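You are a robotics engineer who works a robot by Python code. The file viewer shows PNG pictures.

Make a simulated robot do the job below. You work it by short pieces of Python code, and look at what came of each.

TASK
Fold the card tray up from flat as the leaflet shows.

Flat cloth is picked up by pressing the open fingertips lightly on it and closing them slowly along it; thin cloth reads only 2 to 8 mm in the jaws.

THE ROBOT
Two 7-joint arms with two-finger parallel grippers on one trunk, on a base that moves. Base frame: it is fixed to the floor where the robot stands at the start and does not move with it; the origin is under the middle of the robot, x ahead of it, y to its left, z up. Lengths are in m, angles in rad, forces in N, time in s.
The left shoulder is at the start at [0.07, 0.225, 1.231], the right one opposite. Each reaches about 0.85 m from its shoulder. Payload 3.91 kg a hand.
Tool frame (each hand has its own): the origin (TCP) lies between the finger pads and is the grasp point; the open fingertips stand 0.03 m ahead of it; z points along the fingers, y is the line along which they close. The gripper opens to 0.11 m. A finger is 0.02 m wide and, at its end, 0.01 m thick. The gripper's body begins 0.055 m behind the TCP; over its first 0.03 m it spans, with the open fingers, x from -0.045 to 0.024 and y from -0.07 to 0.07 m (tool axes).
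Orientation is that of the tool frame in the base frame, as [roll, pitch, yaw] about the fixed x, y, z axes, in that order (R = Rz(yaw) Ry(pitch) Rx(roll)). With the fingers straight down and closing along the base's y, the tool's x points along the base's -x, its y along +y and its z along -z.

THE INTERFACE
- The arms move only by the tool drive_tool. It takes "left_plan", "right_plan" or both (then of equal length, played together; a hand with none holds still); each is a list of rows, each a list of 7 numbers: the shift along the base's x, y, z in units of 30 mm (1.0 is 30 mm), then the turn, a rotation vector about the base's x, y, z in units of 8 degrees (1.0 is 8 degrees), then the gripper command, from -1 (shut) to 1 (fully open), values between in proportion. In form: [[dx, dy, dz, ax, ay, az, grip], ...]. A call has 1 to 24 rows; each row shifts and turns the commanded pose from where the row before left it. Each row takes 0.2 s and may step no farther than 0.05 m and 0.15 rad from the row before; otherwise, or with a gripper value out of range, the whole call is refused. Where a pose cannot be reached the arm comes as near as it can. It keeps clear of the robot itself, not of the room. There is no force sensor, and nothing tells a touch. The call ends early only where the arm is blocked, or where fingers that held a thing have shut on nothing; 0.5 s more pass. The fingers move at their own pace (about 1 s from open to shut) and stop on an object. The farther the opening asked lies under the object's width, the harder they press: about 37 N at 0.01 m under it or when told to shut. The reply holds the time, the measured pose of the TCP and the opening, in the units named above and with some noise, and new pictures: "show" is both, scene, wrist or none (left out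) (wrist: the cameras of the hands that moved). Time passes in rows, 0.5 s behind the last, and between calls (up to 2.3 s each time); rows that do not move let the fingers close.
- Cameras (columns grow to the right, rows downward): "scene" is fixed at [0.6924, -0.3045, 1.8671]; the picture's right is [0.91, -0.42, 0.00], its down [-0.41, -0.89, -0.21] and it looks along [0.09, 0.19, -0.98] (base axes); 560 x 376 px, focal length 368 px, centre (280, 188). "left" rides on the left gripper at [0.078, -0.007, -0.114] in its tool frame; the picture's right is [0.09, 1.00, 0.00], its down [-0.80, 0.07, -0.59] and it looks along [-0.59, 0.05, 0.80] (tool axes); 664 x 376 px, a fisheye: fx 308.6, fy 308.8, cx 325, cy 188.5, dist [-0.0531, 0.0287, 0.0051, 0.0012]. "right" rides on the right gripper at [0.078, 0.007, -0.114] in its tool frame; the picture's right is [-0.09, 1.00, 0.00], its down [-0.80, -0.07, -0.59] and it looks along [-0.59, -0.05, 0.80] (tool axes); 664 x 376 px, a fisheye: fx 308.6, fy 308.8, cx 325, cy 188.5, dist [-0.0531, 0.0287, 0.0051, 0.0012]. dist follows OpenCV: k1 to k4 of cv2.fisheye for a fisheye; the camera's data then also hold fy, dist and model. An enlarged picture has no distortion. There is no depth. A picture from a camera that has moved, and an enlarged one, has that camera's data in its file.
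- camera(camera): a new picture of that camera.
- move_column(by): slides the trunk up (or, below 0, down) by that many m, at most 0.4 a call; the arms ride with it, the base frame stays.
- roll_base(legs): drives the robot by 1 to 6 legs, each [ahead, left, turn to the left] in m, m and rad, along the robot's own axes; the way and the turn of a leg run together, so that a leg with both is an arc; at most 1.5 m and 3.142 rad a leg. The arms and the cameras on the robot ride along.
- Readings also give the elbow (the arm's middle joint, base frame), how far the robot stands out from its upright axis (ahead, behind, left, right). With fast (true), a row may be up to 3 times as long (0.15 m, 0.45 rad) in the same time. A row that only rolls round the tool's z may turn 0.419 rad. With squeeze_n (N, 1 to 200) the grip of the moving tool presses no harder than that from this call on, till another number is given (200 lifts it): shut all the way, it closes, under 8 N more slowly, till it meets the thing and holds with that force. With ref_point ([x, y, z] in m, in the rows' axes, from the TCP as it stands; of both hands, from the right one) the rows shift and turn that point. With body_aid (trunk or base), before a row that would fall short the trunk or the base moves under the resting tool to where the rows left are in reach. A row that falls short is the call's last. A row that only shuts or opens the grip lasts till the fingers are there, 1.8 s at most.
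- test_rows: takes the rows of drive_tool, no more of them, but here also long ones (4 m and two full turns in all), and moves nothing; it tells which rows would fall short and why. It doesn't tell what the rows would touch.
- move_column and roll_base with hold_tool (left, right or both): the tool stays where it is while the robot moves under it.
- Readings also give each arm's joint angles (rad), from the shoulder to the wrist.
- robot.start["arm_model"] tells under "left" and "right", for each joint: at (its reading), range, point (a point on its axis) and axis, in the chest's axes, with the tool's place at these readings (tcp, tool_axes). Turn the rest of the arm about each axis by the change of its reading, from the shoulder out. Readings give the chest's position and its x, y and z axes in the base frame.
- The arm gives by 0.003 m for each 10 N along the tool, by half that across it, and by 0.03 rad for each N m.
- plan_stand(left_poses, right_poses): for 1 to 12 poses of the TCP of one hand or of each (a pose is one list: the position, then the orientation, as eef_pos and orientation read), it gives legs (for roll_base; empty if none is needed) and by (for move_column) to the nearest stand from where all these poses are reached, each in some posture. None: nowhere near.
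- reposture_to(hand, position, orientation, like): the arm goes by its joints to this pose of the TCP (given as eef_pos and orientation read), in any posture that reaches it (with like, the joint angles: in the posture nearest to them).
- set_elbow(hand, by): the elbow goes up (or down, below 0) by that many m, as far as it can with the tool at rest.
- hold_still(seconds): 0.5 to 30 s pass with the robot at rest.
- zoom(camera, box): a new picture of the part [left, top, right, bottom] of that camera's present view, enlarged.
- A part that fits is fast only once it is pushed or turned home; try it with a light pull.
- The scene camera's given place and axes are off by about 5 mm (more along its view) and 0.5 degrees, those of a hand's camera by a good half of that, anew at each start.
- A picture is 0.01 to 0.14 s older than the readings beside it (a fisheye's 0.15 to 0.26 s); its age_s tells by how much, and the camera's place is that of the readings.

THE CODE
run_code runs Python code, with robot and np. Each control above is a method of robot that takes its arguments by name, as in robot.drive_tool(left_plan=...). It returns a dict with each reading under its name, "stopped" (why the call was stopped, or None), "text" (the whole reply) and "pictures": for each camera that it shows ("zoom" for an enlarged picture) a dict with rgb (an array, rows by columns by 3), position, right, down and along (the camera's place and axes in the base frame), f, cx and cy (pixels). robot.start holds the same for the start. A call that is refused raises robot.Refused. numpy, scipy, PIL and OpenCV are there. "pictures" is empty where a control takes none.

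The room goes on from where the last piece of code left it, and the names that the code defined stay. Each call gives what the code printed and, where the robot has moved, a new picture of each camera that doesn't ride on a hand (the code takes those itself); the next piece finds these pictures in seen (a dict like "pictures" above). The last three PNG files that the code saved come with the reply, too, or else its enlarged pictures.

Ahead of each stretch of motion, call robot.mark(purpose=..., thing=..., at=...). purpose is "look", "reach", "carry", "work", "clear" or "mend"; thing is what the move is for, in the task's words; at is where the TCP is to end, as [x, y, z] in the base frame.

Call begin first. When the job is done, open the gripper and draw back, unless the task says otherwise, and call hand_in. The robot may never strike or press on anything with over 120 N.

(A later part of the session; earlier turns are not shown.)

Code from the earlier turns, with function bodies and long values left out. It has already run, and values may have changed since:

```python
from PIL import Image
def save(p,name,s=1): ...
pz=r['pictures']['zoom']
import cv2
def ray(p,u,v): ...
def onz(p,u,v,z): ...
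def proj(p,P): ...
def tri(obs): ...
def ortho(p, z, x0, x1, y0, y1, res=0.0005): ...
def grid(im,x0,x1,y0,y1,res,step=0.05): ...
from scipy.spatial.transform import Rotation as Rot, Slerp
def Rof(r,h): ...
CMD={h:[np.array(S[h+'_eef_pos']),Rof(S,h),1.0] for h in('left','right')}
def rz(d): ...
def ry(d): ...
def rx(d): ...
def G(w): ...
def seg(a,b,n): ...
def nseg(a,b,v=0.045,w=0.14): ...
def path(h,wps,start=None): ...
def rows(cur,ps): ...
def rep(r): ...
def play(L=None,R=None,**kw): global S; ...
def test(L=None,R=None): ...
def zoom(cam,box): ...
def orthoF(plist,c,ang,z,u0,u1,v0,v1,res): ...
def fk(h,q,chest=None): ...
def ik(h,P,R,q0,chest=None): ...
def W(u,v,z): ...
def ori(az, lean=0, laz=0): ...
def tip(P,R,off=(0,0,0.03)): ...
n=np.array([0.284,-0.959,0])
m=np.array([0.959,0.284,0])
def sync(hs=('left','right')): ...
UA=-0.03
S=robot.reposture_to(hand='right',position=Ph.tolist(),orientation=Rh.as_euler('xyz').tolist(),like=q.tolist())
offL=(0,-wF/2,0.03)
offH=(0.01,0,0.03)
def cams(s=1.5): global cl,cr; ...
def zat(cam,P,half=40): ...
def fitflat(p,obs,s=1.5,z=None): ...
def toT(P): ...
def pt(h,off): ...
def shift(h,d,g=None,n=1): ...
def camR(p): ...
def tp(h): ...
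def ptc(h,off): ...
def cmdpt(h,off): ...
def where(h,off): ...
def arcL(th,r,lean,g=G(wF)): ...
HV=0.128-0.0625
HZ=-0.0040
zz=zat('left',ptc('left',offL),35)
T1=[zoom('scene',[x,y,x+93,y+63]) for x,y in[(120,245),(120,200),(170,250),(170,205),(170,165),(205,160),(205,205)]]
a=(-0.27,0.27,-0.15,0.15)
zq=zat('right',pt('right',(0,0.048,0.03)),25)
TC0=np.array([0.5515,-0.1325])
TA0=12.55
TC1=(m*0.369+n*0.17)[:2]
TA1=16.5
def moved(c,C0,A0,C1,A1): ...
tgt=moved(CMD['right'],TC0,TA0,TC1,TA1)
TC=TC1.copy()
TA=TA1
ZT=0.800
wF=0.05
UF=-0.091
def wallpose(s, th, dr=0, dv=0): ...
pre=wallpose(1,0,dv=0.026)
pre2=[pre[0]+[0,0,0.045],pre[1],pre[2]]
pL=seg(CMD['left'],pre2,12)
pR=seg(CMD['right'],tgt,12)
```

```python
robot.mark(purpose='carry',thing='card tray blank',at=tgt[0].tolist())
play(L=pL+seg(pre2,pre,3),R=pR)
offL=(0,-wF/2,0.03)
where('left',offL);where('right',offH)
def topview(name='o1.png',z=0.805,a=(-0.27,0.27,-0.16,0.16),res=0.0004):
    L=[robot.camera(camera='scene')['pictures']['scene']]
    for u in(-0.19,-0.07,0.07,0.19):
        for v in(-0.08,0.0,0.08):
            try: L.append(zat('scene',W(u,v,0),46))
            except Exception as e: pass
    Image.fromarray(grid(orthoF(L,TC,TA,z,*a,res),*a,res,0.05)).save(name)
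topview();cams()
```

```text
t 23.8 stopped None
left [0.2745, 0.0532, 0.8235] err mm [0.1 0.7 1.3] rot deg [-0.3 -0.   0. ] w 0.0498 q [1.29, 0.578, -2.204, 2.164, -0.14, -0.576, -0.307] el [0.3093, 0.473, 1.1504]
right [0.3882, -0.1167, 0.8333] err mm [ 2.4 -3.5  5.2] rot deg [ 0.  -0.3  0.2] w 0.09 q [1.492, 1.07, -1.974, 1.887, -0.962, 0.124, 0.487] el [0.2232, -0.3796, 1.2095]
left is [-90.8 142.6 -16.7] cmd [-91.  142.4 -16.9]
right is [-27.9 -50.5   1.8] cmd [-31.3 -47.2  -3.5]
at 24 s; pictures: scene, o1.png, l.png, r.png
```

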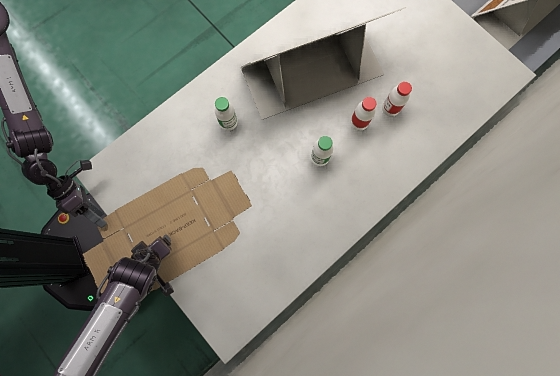

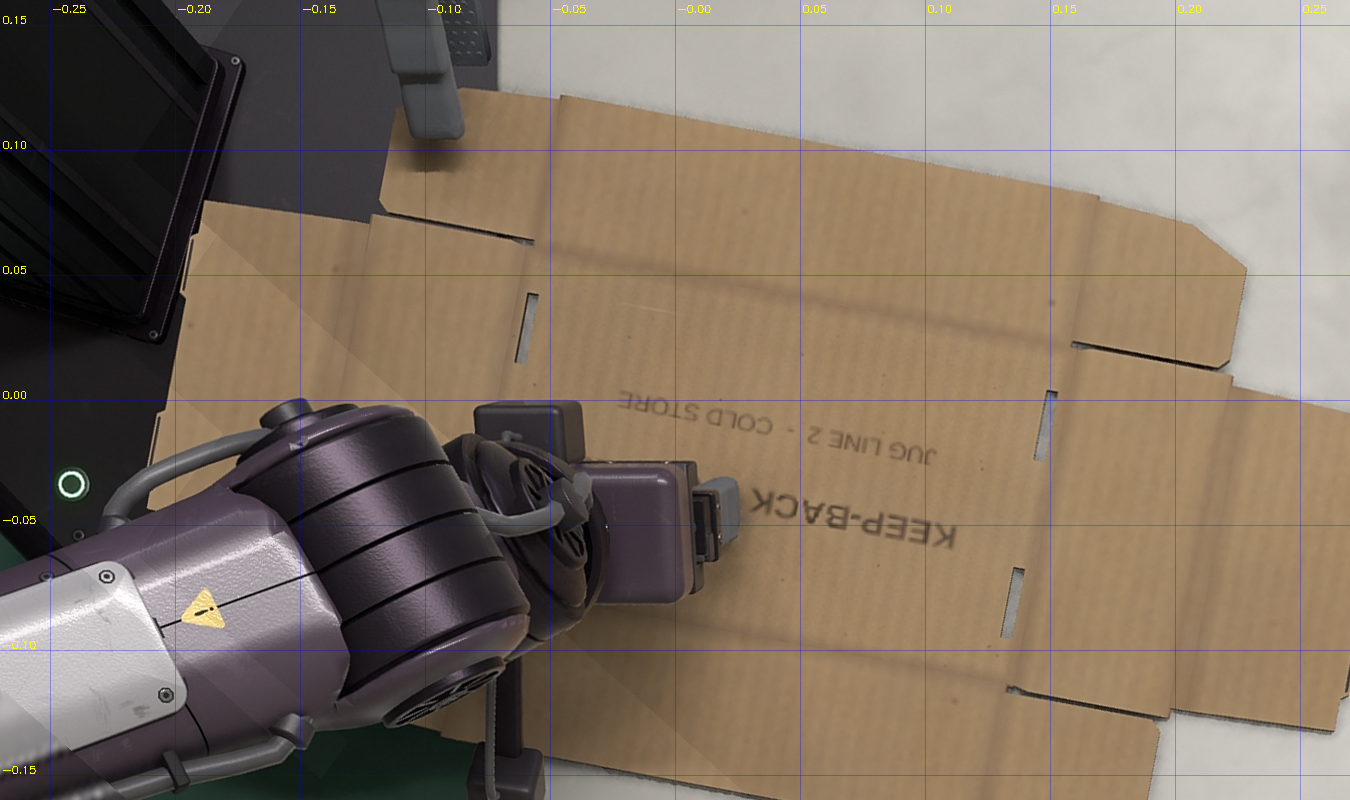

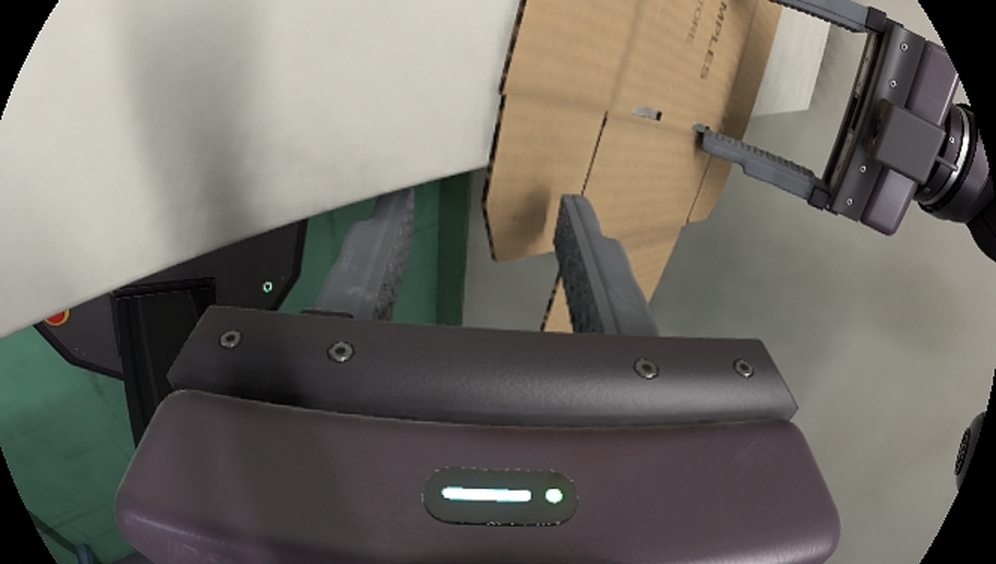

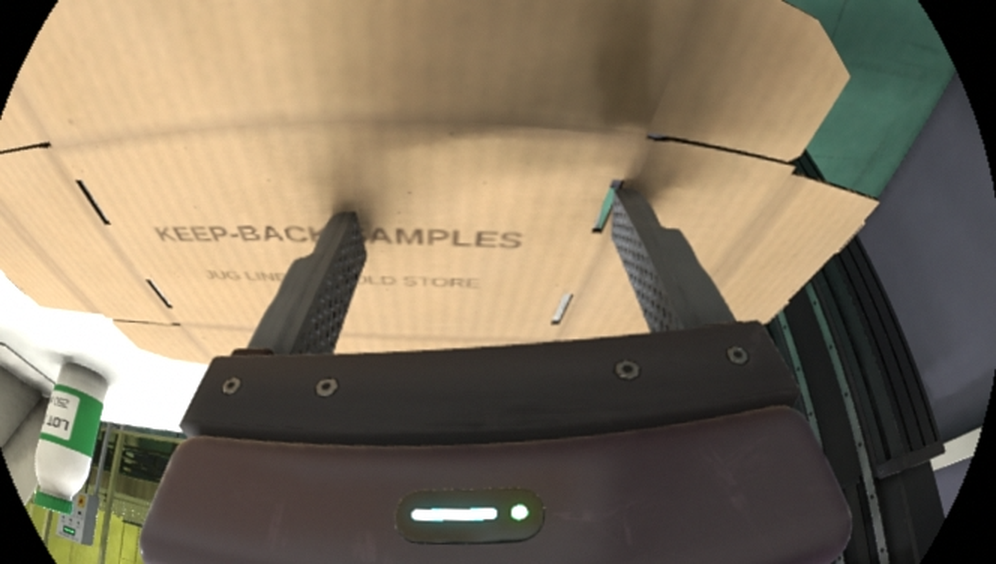

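```python
ch=np.array([0,0.1,1.231])
for qq in([1.553, 0.819, -2.011, 1.265, -1.031, 0.45, 0.279],[1.529, 0.801, -2.012, 1.234, -1.018, 0.456, 0.271],[1.525, 0.792, -2.014, 1.216, -1.018, 0.464, 0.265],[1.525, 0.791, -2.014, 1.215, -1.018, 0.463, 0.265],S['right_joint angles']): print(fk('right',qq,ch)[0])
Cb=W(0.0378,-0.0262,0)[:2];Ab=TA-10.6
TC,TA=Cb,Ab
Rh=ori(-90,20,-90)
hold=[tip(W(0.015,-0.042,-0.0015),Rh,offH),Rh,G(0.09)]
up=[hold[0]+[0,0,0.011],Rh,hold[2]]
TC2=(m*0.369+n*0.178)[:2];TA2=14.0
tgt=moved(hold,Cb,Ab,TC2,TA2)
a0=[CMD['right'][0]+[0,0,0.013],CMD['right'][1],hold[2]]
robot.mark(purpose='mend',thing='card tray blank',at=tgt[0].tolist())
play(R=[a0]+seg(a0,up,3)+seg(up,hold,2)+[hold]+seg(hold,tgt,4))
TC,TA=TC2,TA2
where('left',offL);where('right',offH)
topview();cams()
```

```text
[ 0.5271 -0.185   0.8489]
[ 0.5283 -0.1849  0.8389]
[ 0.5303 -0.186   0.8374]
[ 0.5307 -0.186   0.8373]
[ 0.3882 -0.1148  0.8363]
t 26.4 stopped None
left [0.275, 0.0535, 0.8239] err mm [0.6 1.  1.7] rot deg [-0.3 -0.   0. ] w 0.0498 q [1.285, 0.576, -2.208, 2.157, -0.133, -0.574, -0.314] el [0.3117, 0.4752, 1.1479]
right [0.4337, -0.1055, 0.8342] err mm [ 4.4 -1.6  4.1] rot deg [ 0.  -0.1 -0.1] w 0.0899 q [1.473, 0.955, -1.934, 1.733, -0.963, 0.173, 0.522] el [0.2511, -0.3584, 1.208]
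left is [-96.8 146.6 -16.2] cmd [-97.5 146.2 -16.9]
right is [ 19.6 -44.1   2.5] cmd [ 15.  -42.   -1.5]
at 26 s; pictures: scene, o1.png, l.png, r.png
```

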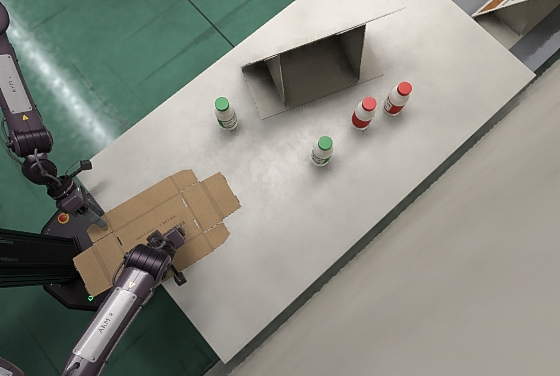

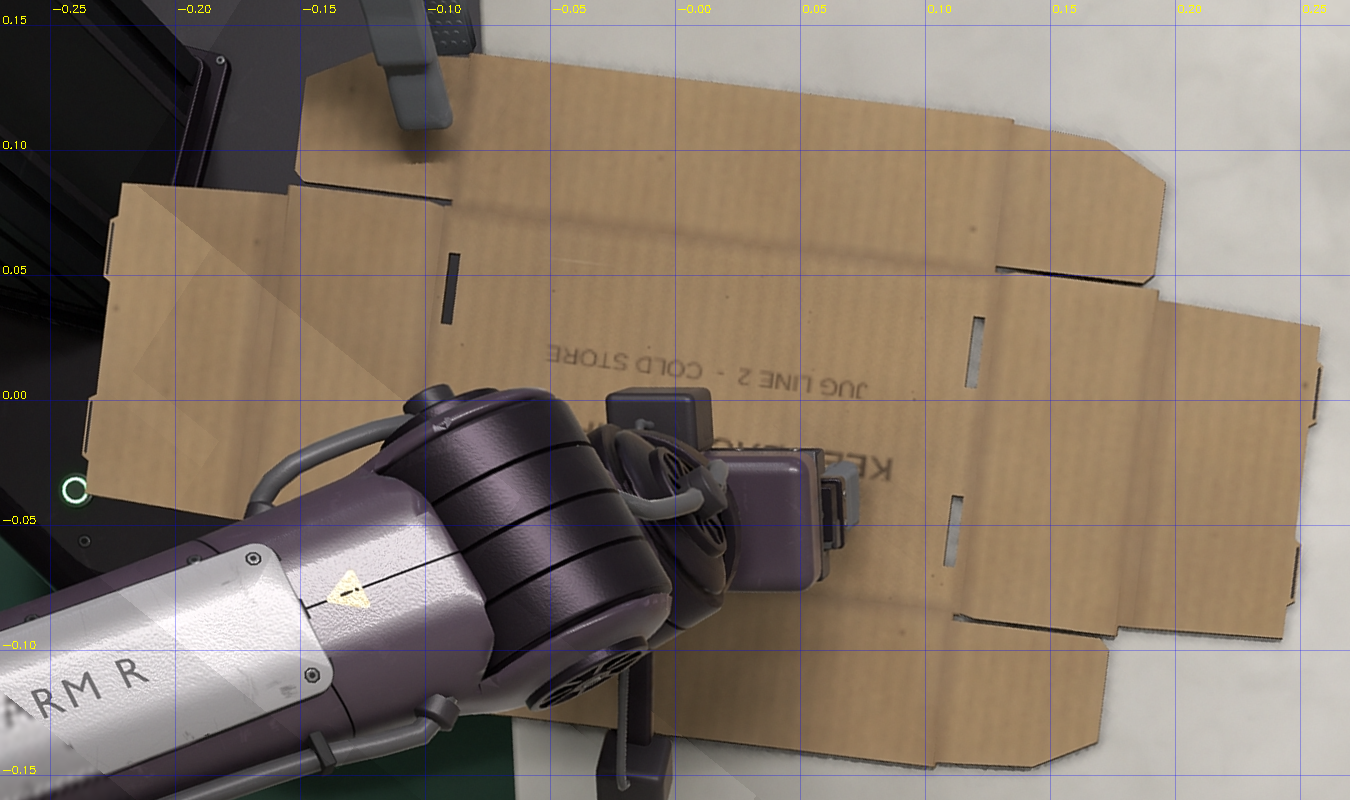

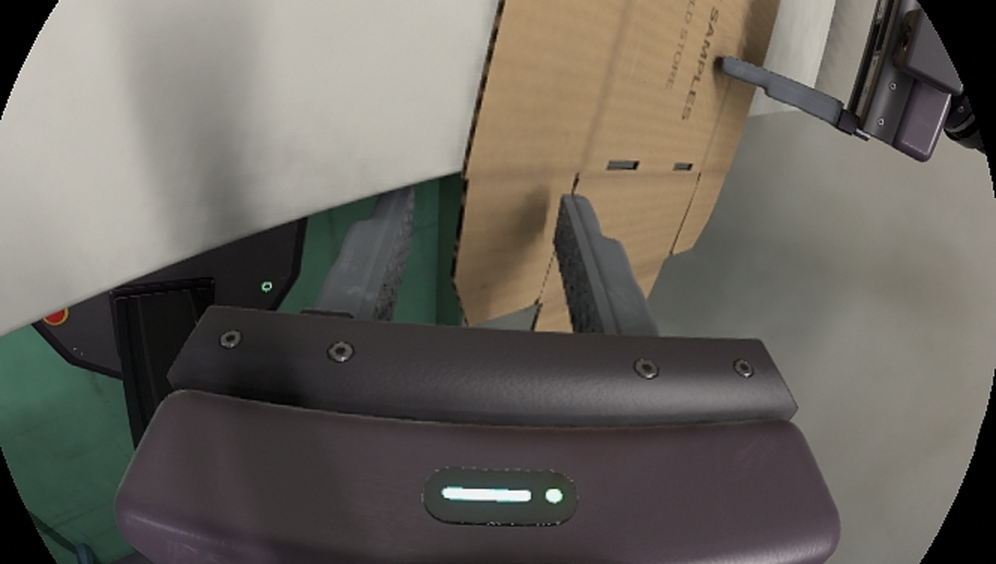

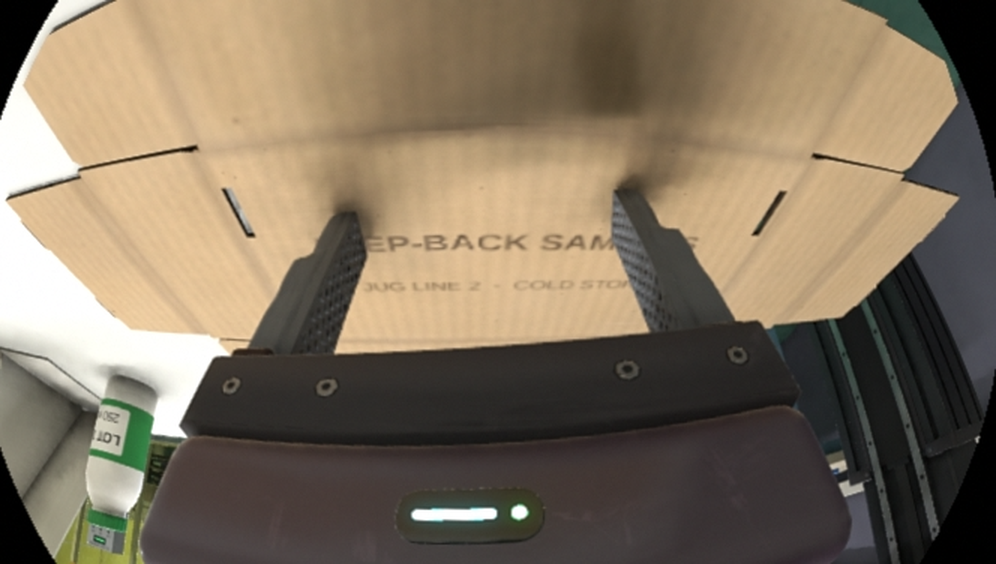

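```python
TC,TA=W(0.0106,-0.004,0)[:2],TA-6.85
print(TC,TA)
print(fitflat(cr,[(.109,-.0705,197,148),(-.109,-.0705,813,157),(-.2417,-.063,959,197),(.2417,-.063,7,199),(.1055,-.036,238,212),(-.1055,-.036,770,213),(-.109,-.1306,889,20)]))
zz=zat('left',W(-0.109,0.135,0),45);save(zz,'z1.png',1.5)
print(proj(zz,[W(-0.109,0.1306,0.0025),ptc('left',(0.01,-wF/2,0.03))])*1.5)
where('left',offL)
print(toT(onz(cl,460/1.5,172/1.5,0.8)),toT(onz(cl,380/1.5,193/1.5,0.8)),toT(onz(cl,468/1.5,178/1.5,0.8025)),toT(onz(cl,579/1.5,173/1.5,0.8025)))
```

```text
[ 0.4157 -0.0672] 7.15
(array([ 0.4168, -0.0663,  7.759 ,  0.8039]), np.float64(2.295633289597049))
[[621.7786 547.4525]
 [240.9771 520.6235]]
left is [-124.6  136.7  -16.2] cmd [-125.2  136.3  -16.9]
[-0.1028  0.1351  0.    ] [-0.1075  0.1631  0.    ] [-0.104   0.1335  0.0025] [-0.1039  0.0754  0.0025]
at 26 s; pictures: z1.png
```

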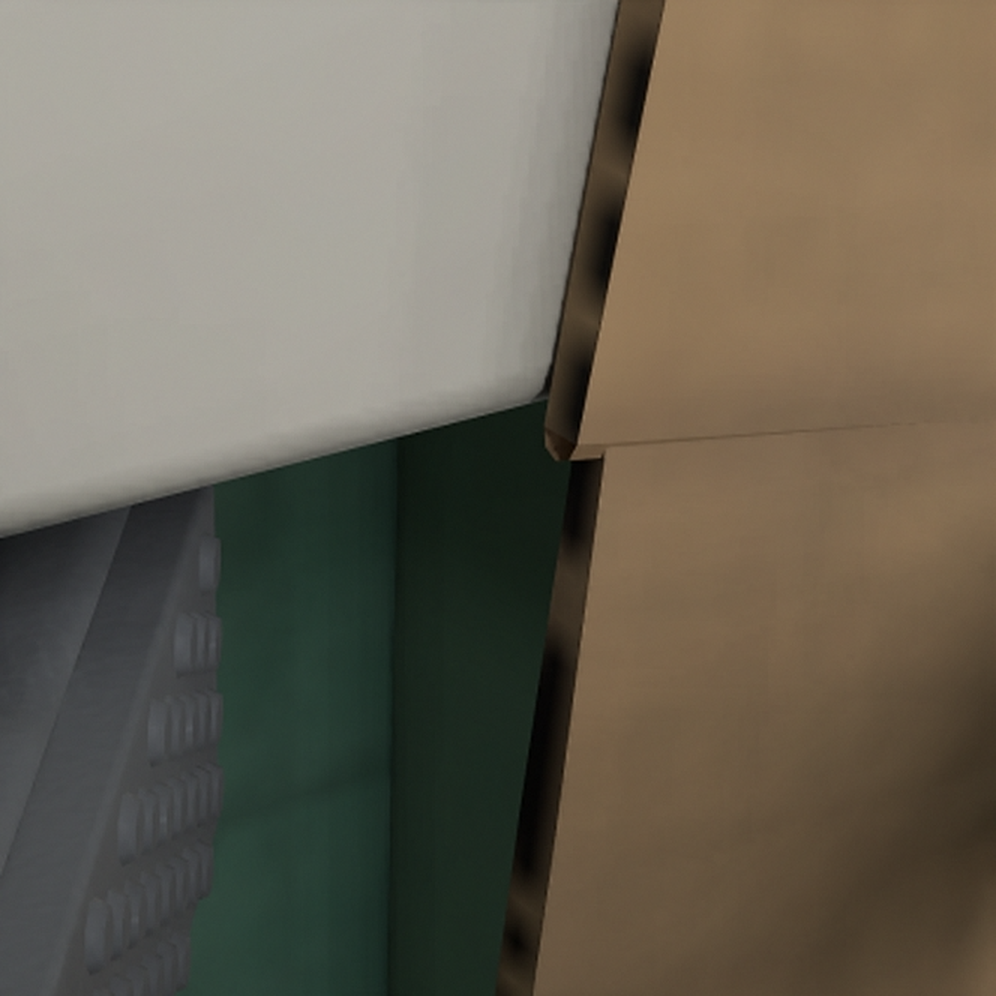

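```python
def wallpose(s,th,u,dr=0,dv=0):
    lean=float(np.interp(th,[0,50,115,150],[40,40,22,15]));R=ori(0,lean,90*s);t=np.radians(th)
    if th<=50: r=0.0625+dr;off=(0,-s*wF/2,0.03-0.022)
    else: r=0.0405+dr;off=(0,-s*wF/2,0.03)
    v=0.068+r*np.cos(t)+0.0015*np.sin(t)+dv;z=0.0015+r*np.sin(t)-0.0015*np.cos(t)
    return [tip(W(u,s*v,z),R,off),R,G(wF)]
robot.mark(purpose='work',thing='left long wall of the card tray',at=wallpose(1,115,-0.095)[0].tolist())
pL=seg(CMD['left'],wallpose(1,0,-0.1195,dv=0.001),3)+[wallpose(1,a,u,dv=0.001) for a,u in((8,-0.1195),(18,-0.1195),(29,-0.115),(40,-0.108))]
play(L=pL,R=shift('right',[0,0,-0.002]))
where('left',offL);where('right',offH)
topview();cams()
```

```text
t 28.3 stopped None
left [0.2879, 0.0274, 0.8619] err mm [-7.7  5.  -0.8] rot deg [0.8 1.1 0. ] w 0.0511 q [1.407, 0.504, -2.087, 2.138, -0.375, -0.398, -0.182] el [0.3331, 0.4543, 1.1783]
right [0.4359, -0.1072, 0.8365] err mm [ 6.6 -3.3  8.4] rot deg [-0.3 -0.7 -0.3] w 0.0896 q [1.477, 0.955, -1.934, 1.728, -0.965, 0.169, 0.518] el [0.2516, -0.3592, 1.2083]
left is [-116.7  109.6   22.7] cmd [-108.   103.7   23.7]
right is [ 16.6 -41.5   3.4] cmd [  8.9 -37.2  -3.5]
at 29 s; pictures: scene, o1.png, l.png, r.png
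```

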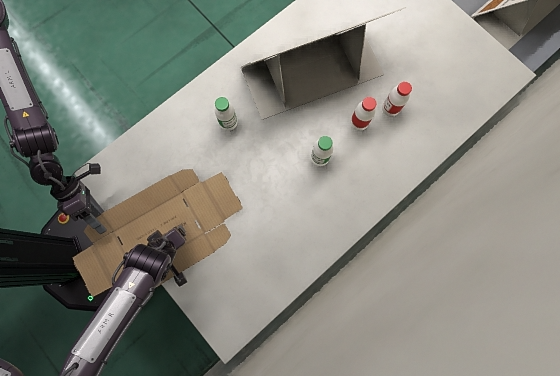

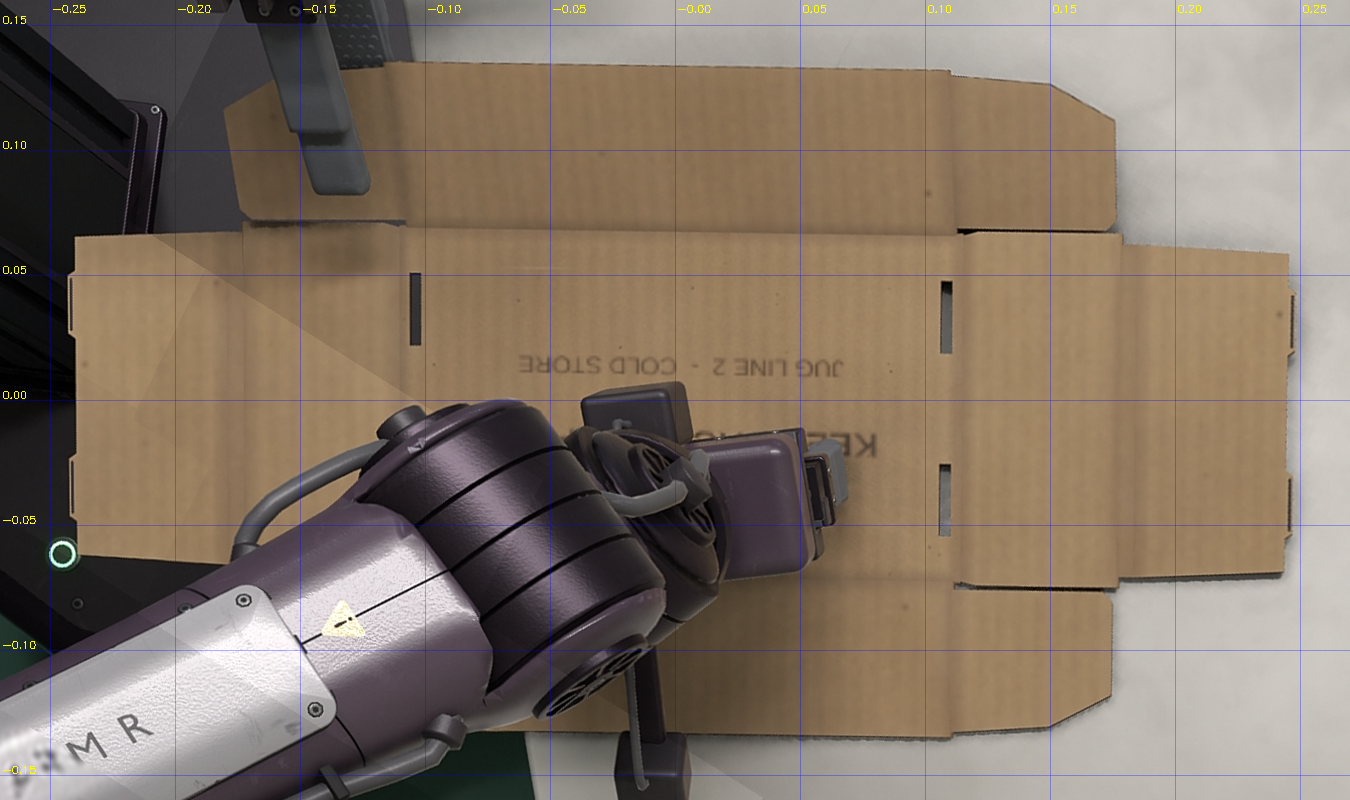

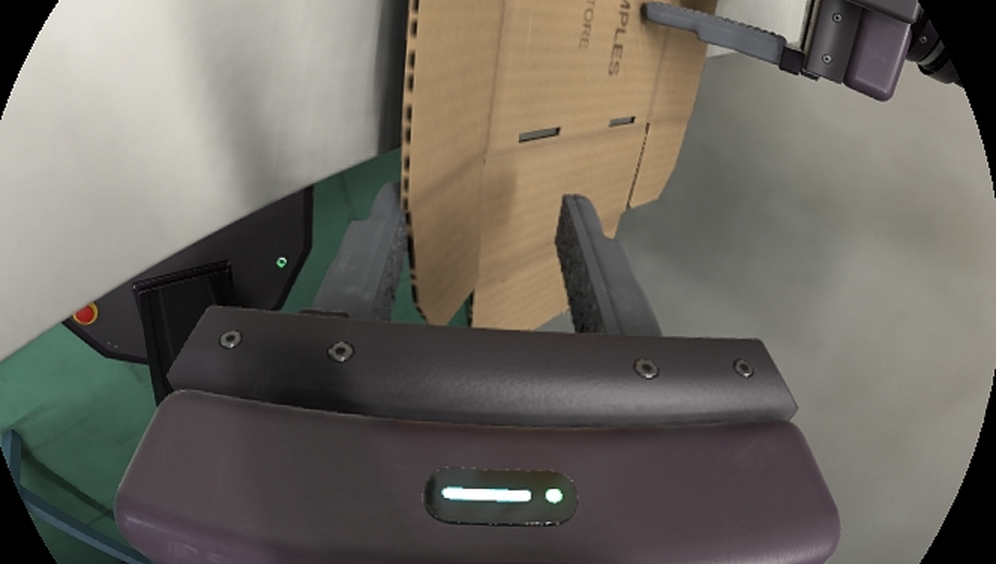

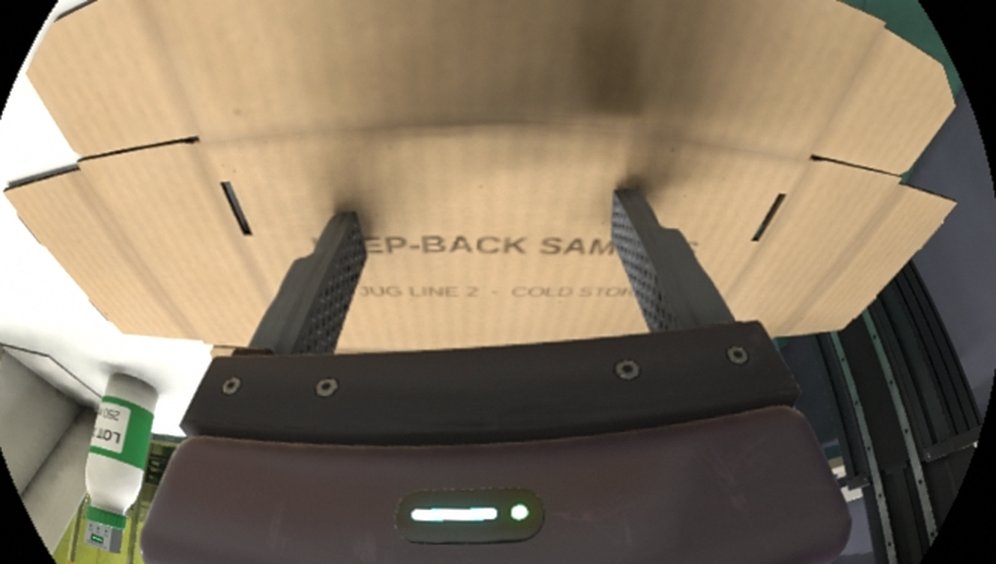

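```python
TC,TA=W(0.001,-0.0005,0)[:2],6.6
pL=[wallpose(1,a,-0.1175,dv=0.002) for a in(48,58,70,82,94,105,115)]
play(L=pL)
where('left',offL);where('right',offH)
topview();cams()
```

```text
t 30.4 stopped None
left [0.2927, -0.0381, 0.8783] err mm [-2.4  1.   2.3] rot deg [ 0.6  0.4 -0. ] w 0.05 q [1.534, 0.045, -1.902, 1.902, -0.904, -0.267, 0.311] el [0.3639, 0.3183, 1.2129]
right [0.4339, -0.1078, 0.8342] err mm [ 4.6 -3.9  6.1] rot deg [-0.2 -0.2  0.3] w 0.0899 q [1.499, 0.951, -1.958, 1.735, -0.962, 0.183, 0.524] el [0.2522, -0.3582, 1.2089]
left is [-120.4   54.7   41. ] cmd [-117.5   54.2   38.8]
right is [ 15.3 -40.    3.1] cmd [  8.3 -36.6  -3.5]
at 30 s; pictures: scene, o1.png, l.png, r.png
```

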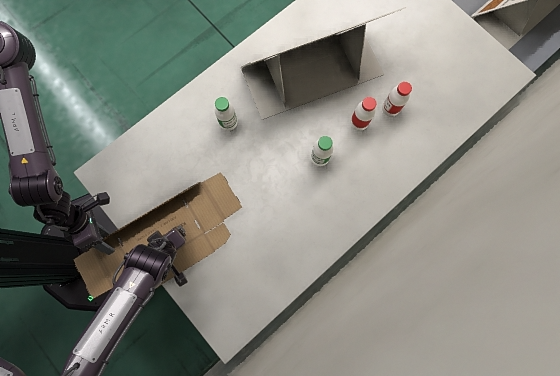

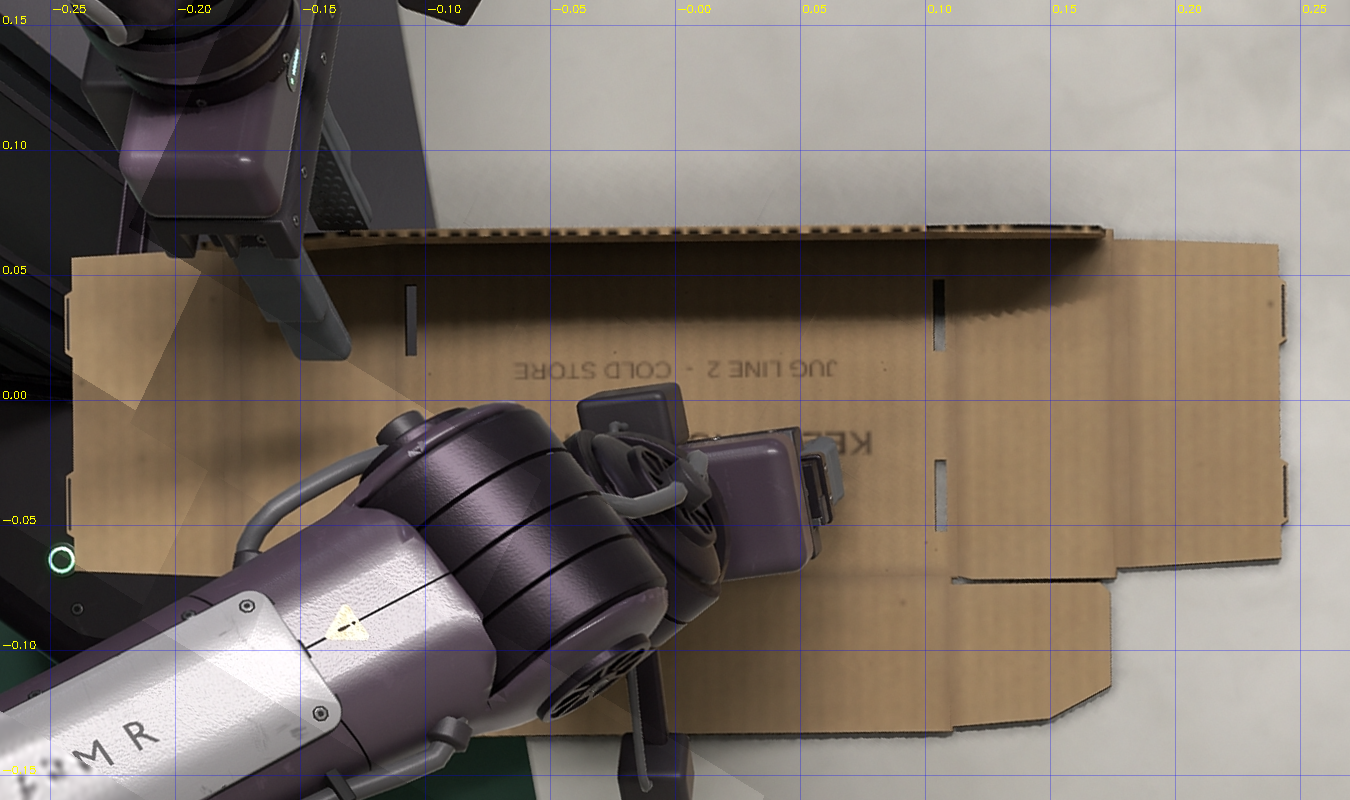

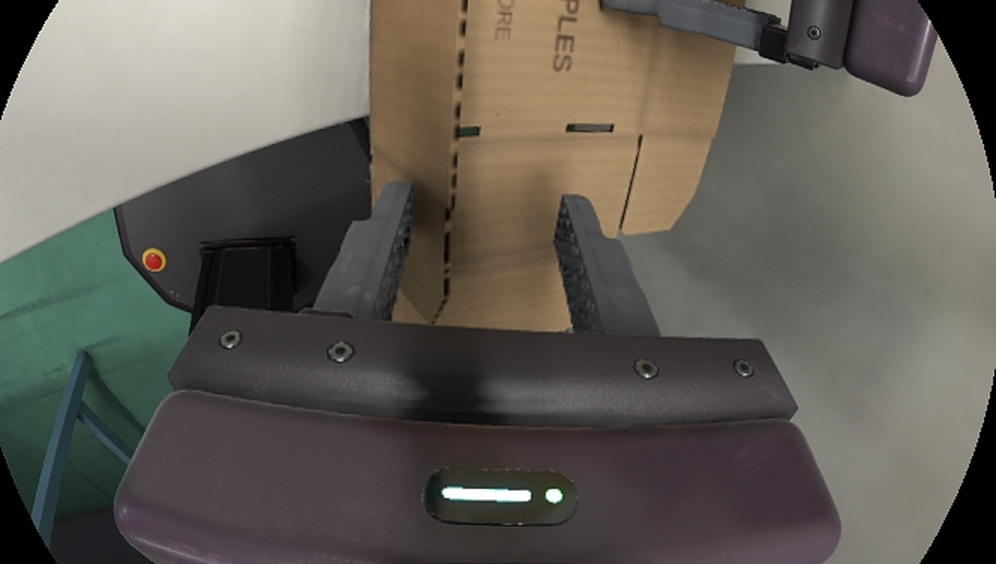

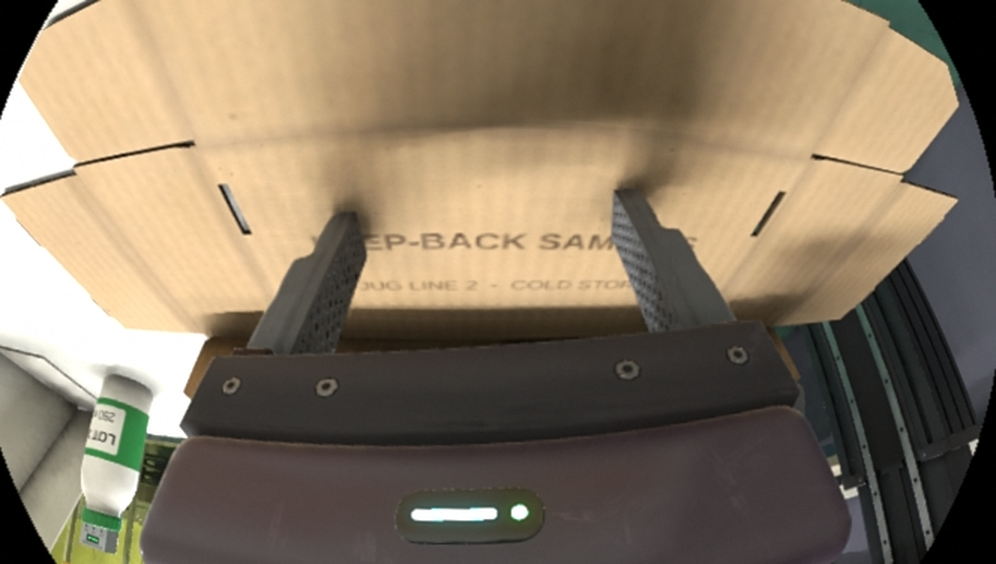

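```python
HZm=0.0015
ANG=dict(wl=108,wr=0,e={(a,b):0 for a in(1,-1) for b in(1,-1)},end={1:[0,0,0],-1:[0,0,0]})
def rot_about(P,o,ax,d): return Rot.from_rotvec(np.radians(d)*np.array(ax,float)).apply(np.array(P,float)-o)+o
def panels(A):
    z=HZm;f=lambda L:np.array([(a,b,z) for a,b in L]);out={}
    out['floor']=f([(-.112,-.068),(.112,-.068),(.112,.068),(-.112,.068)])
    for s,k in((1,'wl'),(-1,'wr')):
        T=lambda P:rot_about(P,np.array([0,s*.068,z]),[s,0,0],A[k])
        out[k]=T(f([(-.109,s*.068),(.109,s*.068),(.109,s*.1306),(-.109,s*.1306)]))
        for e in(1,-1):
            E=f([(e*.109,s*.0715),(e*.170,s*.0715),(e*.173,s*.075),(e*.173,s*.113),(e*.150,s*.1258),(e*.109,s*.1287)])
            out['ear',e,s]=T(rot_about(E,np.array([e*.109,0,z]),[0,-e,0],A['e'][e,s]))
            out['slot',e,s]=f([(e*.1035,s*.022),(e*.108,s*.022),(e*.108,s*.05),(e*.1035,s*.05)])
    for e in(1,-1):
        a=A['end'][e];H=lambda P,u,d:rot_about(P,np.array([e*u,0,z]),[0,-e,0],d)
        out['outer',e]=H(f([(e*.112,-.0695),(e*.175,-.0695),(e*.175,.0695),(e*.112,.0695)]),.112,a[0])
        I=f([(e*.182,-.0655),(e*.2417,-.063),(e*.2417,-.049),(e*.2445,-.047),(e*.2445,-.025),(e*.2417,-.023),(e*.2417,.023),(e*.2445,.025),(e*.2445,.047),(e*.2417,.049),(e*.2417,.063),(e*.182,.0655)])
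        out['inner',e]=H(H(H(I,.182,a[2]),.175,a[1]),.112,a[0])
    return out
def WW(P): return np.r_[TC,ZT]+rz(TA).apply(P)
def overlay(p,name,s=1.5,A=None,dz=0):
    im=cv2.resize(np.asarray(p['rgb']).astype('uint8'),None,fx=s,fy=s,interpolation=cv2.INTER_CUBIC)
    for k,P in panels(A or ANG).items():
        Q=np.concatenate([np.linspace(P[i],P[(i+1)%len(P)],12) for i in range(len(P))])
        Q=WW(Q)+[0,0,dz]
        if p.get('model')!='fisheye' and ((Q-p['position'])@p['along']).min()<0.01: continue
        uv=(proj(p,Q)+0.5)*s-0.5
        cv2.polylines(im,[np.round(uv*8).astype('int32')],False,(0,255,255),1,cv2.LINE_AA,3)
    Image.fromarray(im).save(name)
def wallang(p,u,v,s):
    # angle of the long wall whose top edge is seen at pixel u,v
    o,d=ray(p,u,v);o=toT(o);d=rz(-TA).apply(d);o2=o[1:]-[s*.068,HZm];d2=d[1:]/np.linalg.norm(d[1:])
    b=o2@d2;t=-b-np.sqrt(b*b-(o2@o2-.0626**2));P=o2+t*d2;return np.degrees(np.arctan2(P[1],s*P[0]))
TC,TA=W(-0.0005,-0.003,0)[:2],7.2
print(wallang(cl,458/1.5,100/1.5,1))
play(L=[wallpose(1,a,-0.1175,dv=0.004) for a in(104,93,83,76)])
where('left',offL)
cams();overlay(cl,'l.png',A=dict(ANG,wl=80));topview()
```

```text
103.58860814655111
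t 31.7 stopped None
left [0.2884, -0.0071, 0.8814] err mm [-1.8  0.4  2.2] rot deg [ 0.   0.2 -0.3] w 0.0498 q [1.487, 0.304, -1.974, 2.093, -0.639, -0.4, 0.106] el [0.3548, 0.3961, 1.1985]
right [0.4336, -0.1073, 0.8343] err mm [ 4.3 -3.4  6.2] rot deg [-0.2 -0.3  0.1] w 0.0899 q [1.499, 0.953, -1.958, 1.738, -0.962, 0.182, 0.527] el [0.25, -0.3599, 1.2085]
left is [-118.    83.1   41.6] cmd [-117.5   83.3   40.4]
at 32 s; pictures: scene, r.png, l.png, o1.png
```

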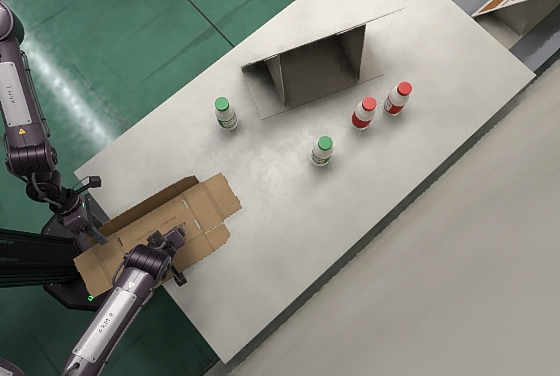

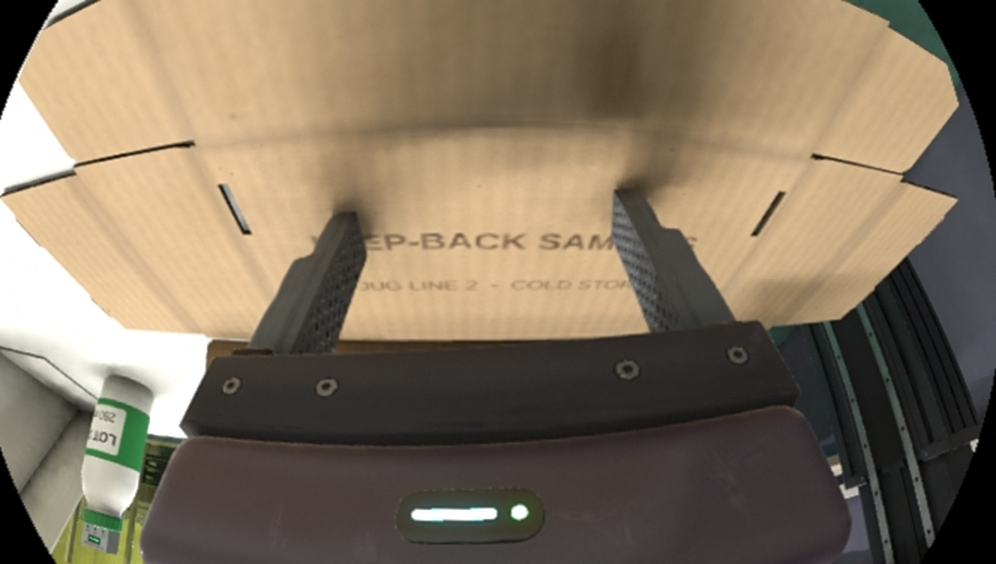

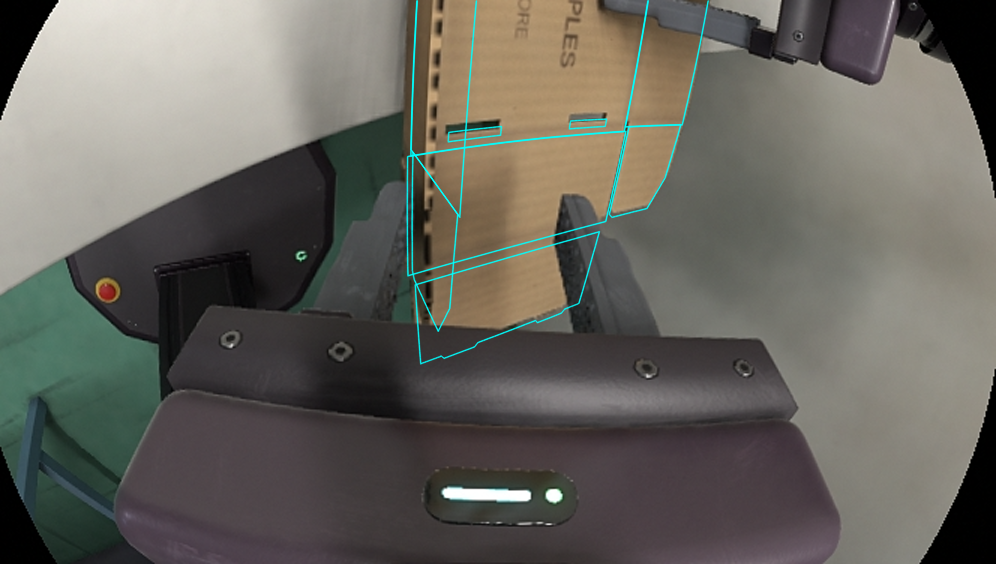

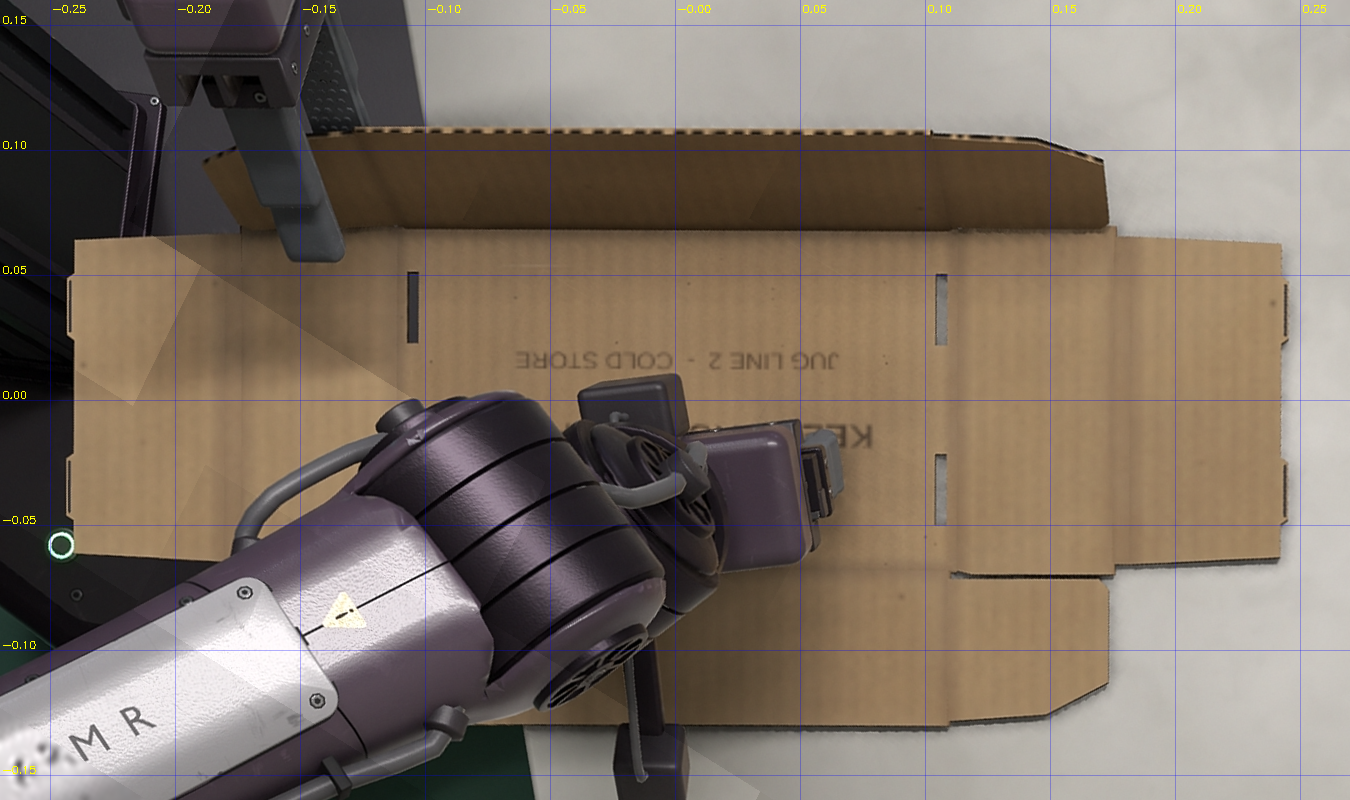

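```python
print(wallang(cl,434/1.5,80/1.5,1))
zz=zat('left',ptc('left',offL),30);save(zz,'z1.png',1.2)
```

```text
71.05466225007895
at 32 s; pictures: z1.png
```

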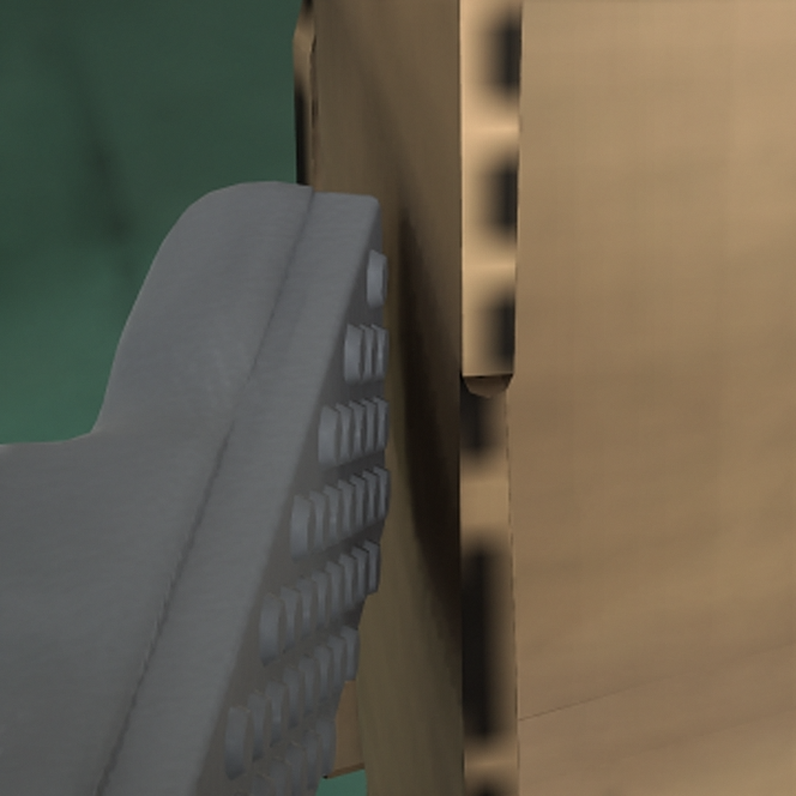

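```python
play(L=[wallpose(1,a,u,dv=0.004) for a,u in((66,-0.115),(59,-0.102),(56,-0.085))])
where('left',offL)
cams();overlay(cl,'l.png',A=dict(ANG,wl=70))
```

```text
t 32.7 stopped None
left [0.3204, 0.0137, 0.8734] err mm [0.  0.8 0.1] rot deg [-0.1  0.  -0.2] w 0.0498 q [1.456, 0.463, -2.025, 2.077, -0.456, -0.332, -0.119] el [0.3392, 0.4432, 1.1897]
right [0.4337, -0.1065, 0.8338] err mm [ 4.4 -2.6  5.7] rot deg [-0.2 -0.   0.1] w 0.0893 q [1.497, 0.955, -1.958, 1.74, -0.96, 0.182, 0.529] el [0.2501, -0.3552, 1.2084]
left is [-85.2  95.6  35.1] cmd [-85.   95.9  34.2]
at 33 s; pictures: scene, r.png, l.png
```

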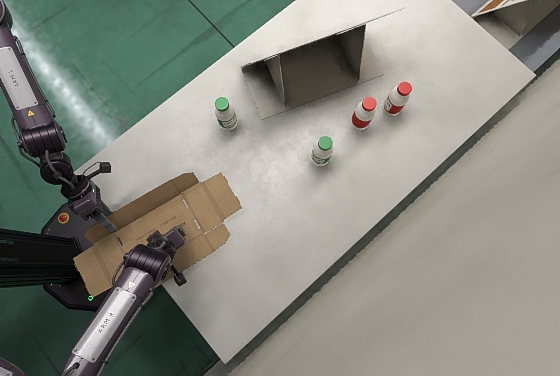

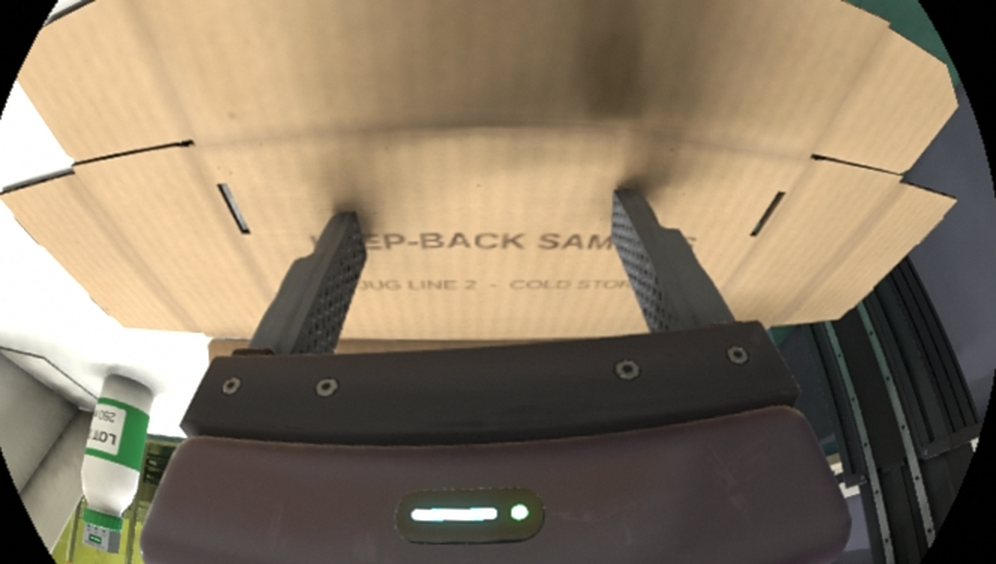

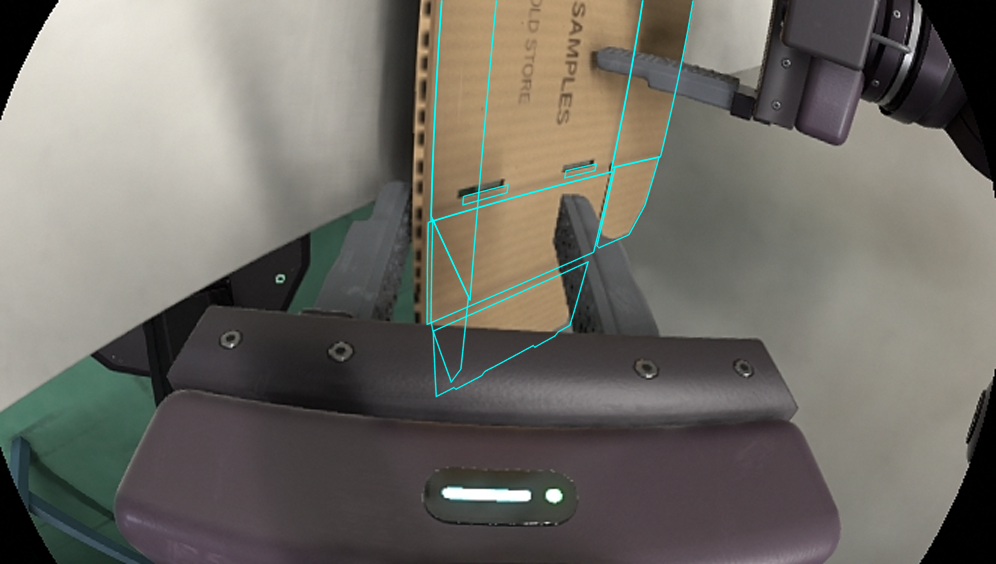

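```python
print(wallang(cl,422/1.5,100/1.5,1))
zz=zat('left',ptc('left',offL),30);save(zz,'z1.png',1.2)
zs=zat('scene',W(-0.085,0.1,0.05),22);save(zs,'z2.png',2)
```

```text
53.63830079263888
at 33 s; pictures: z1.png, z2.png
```

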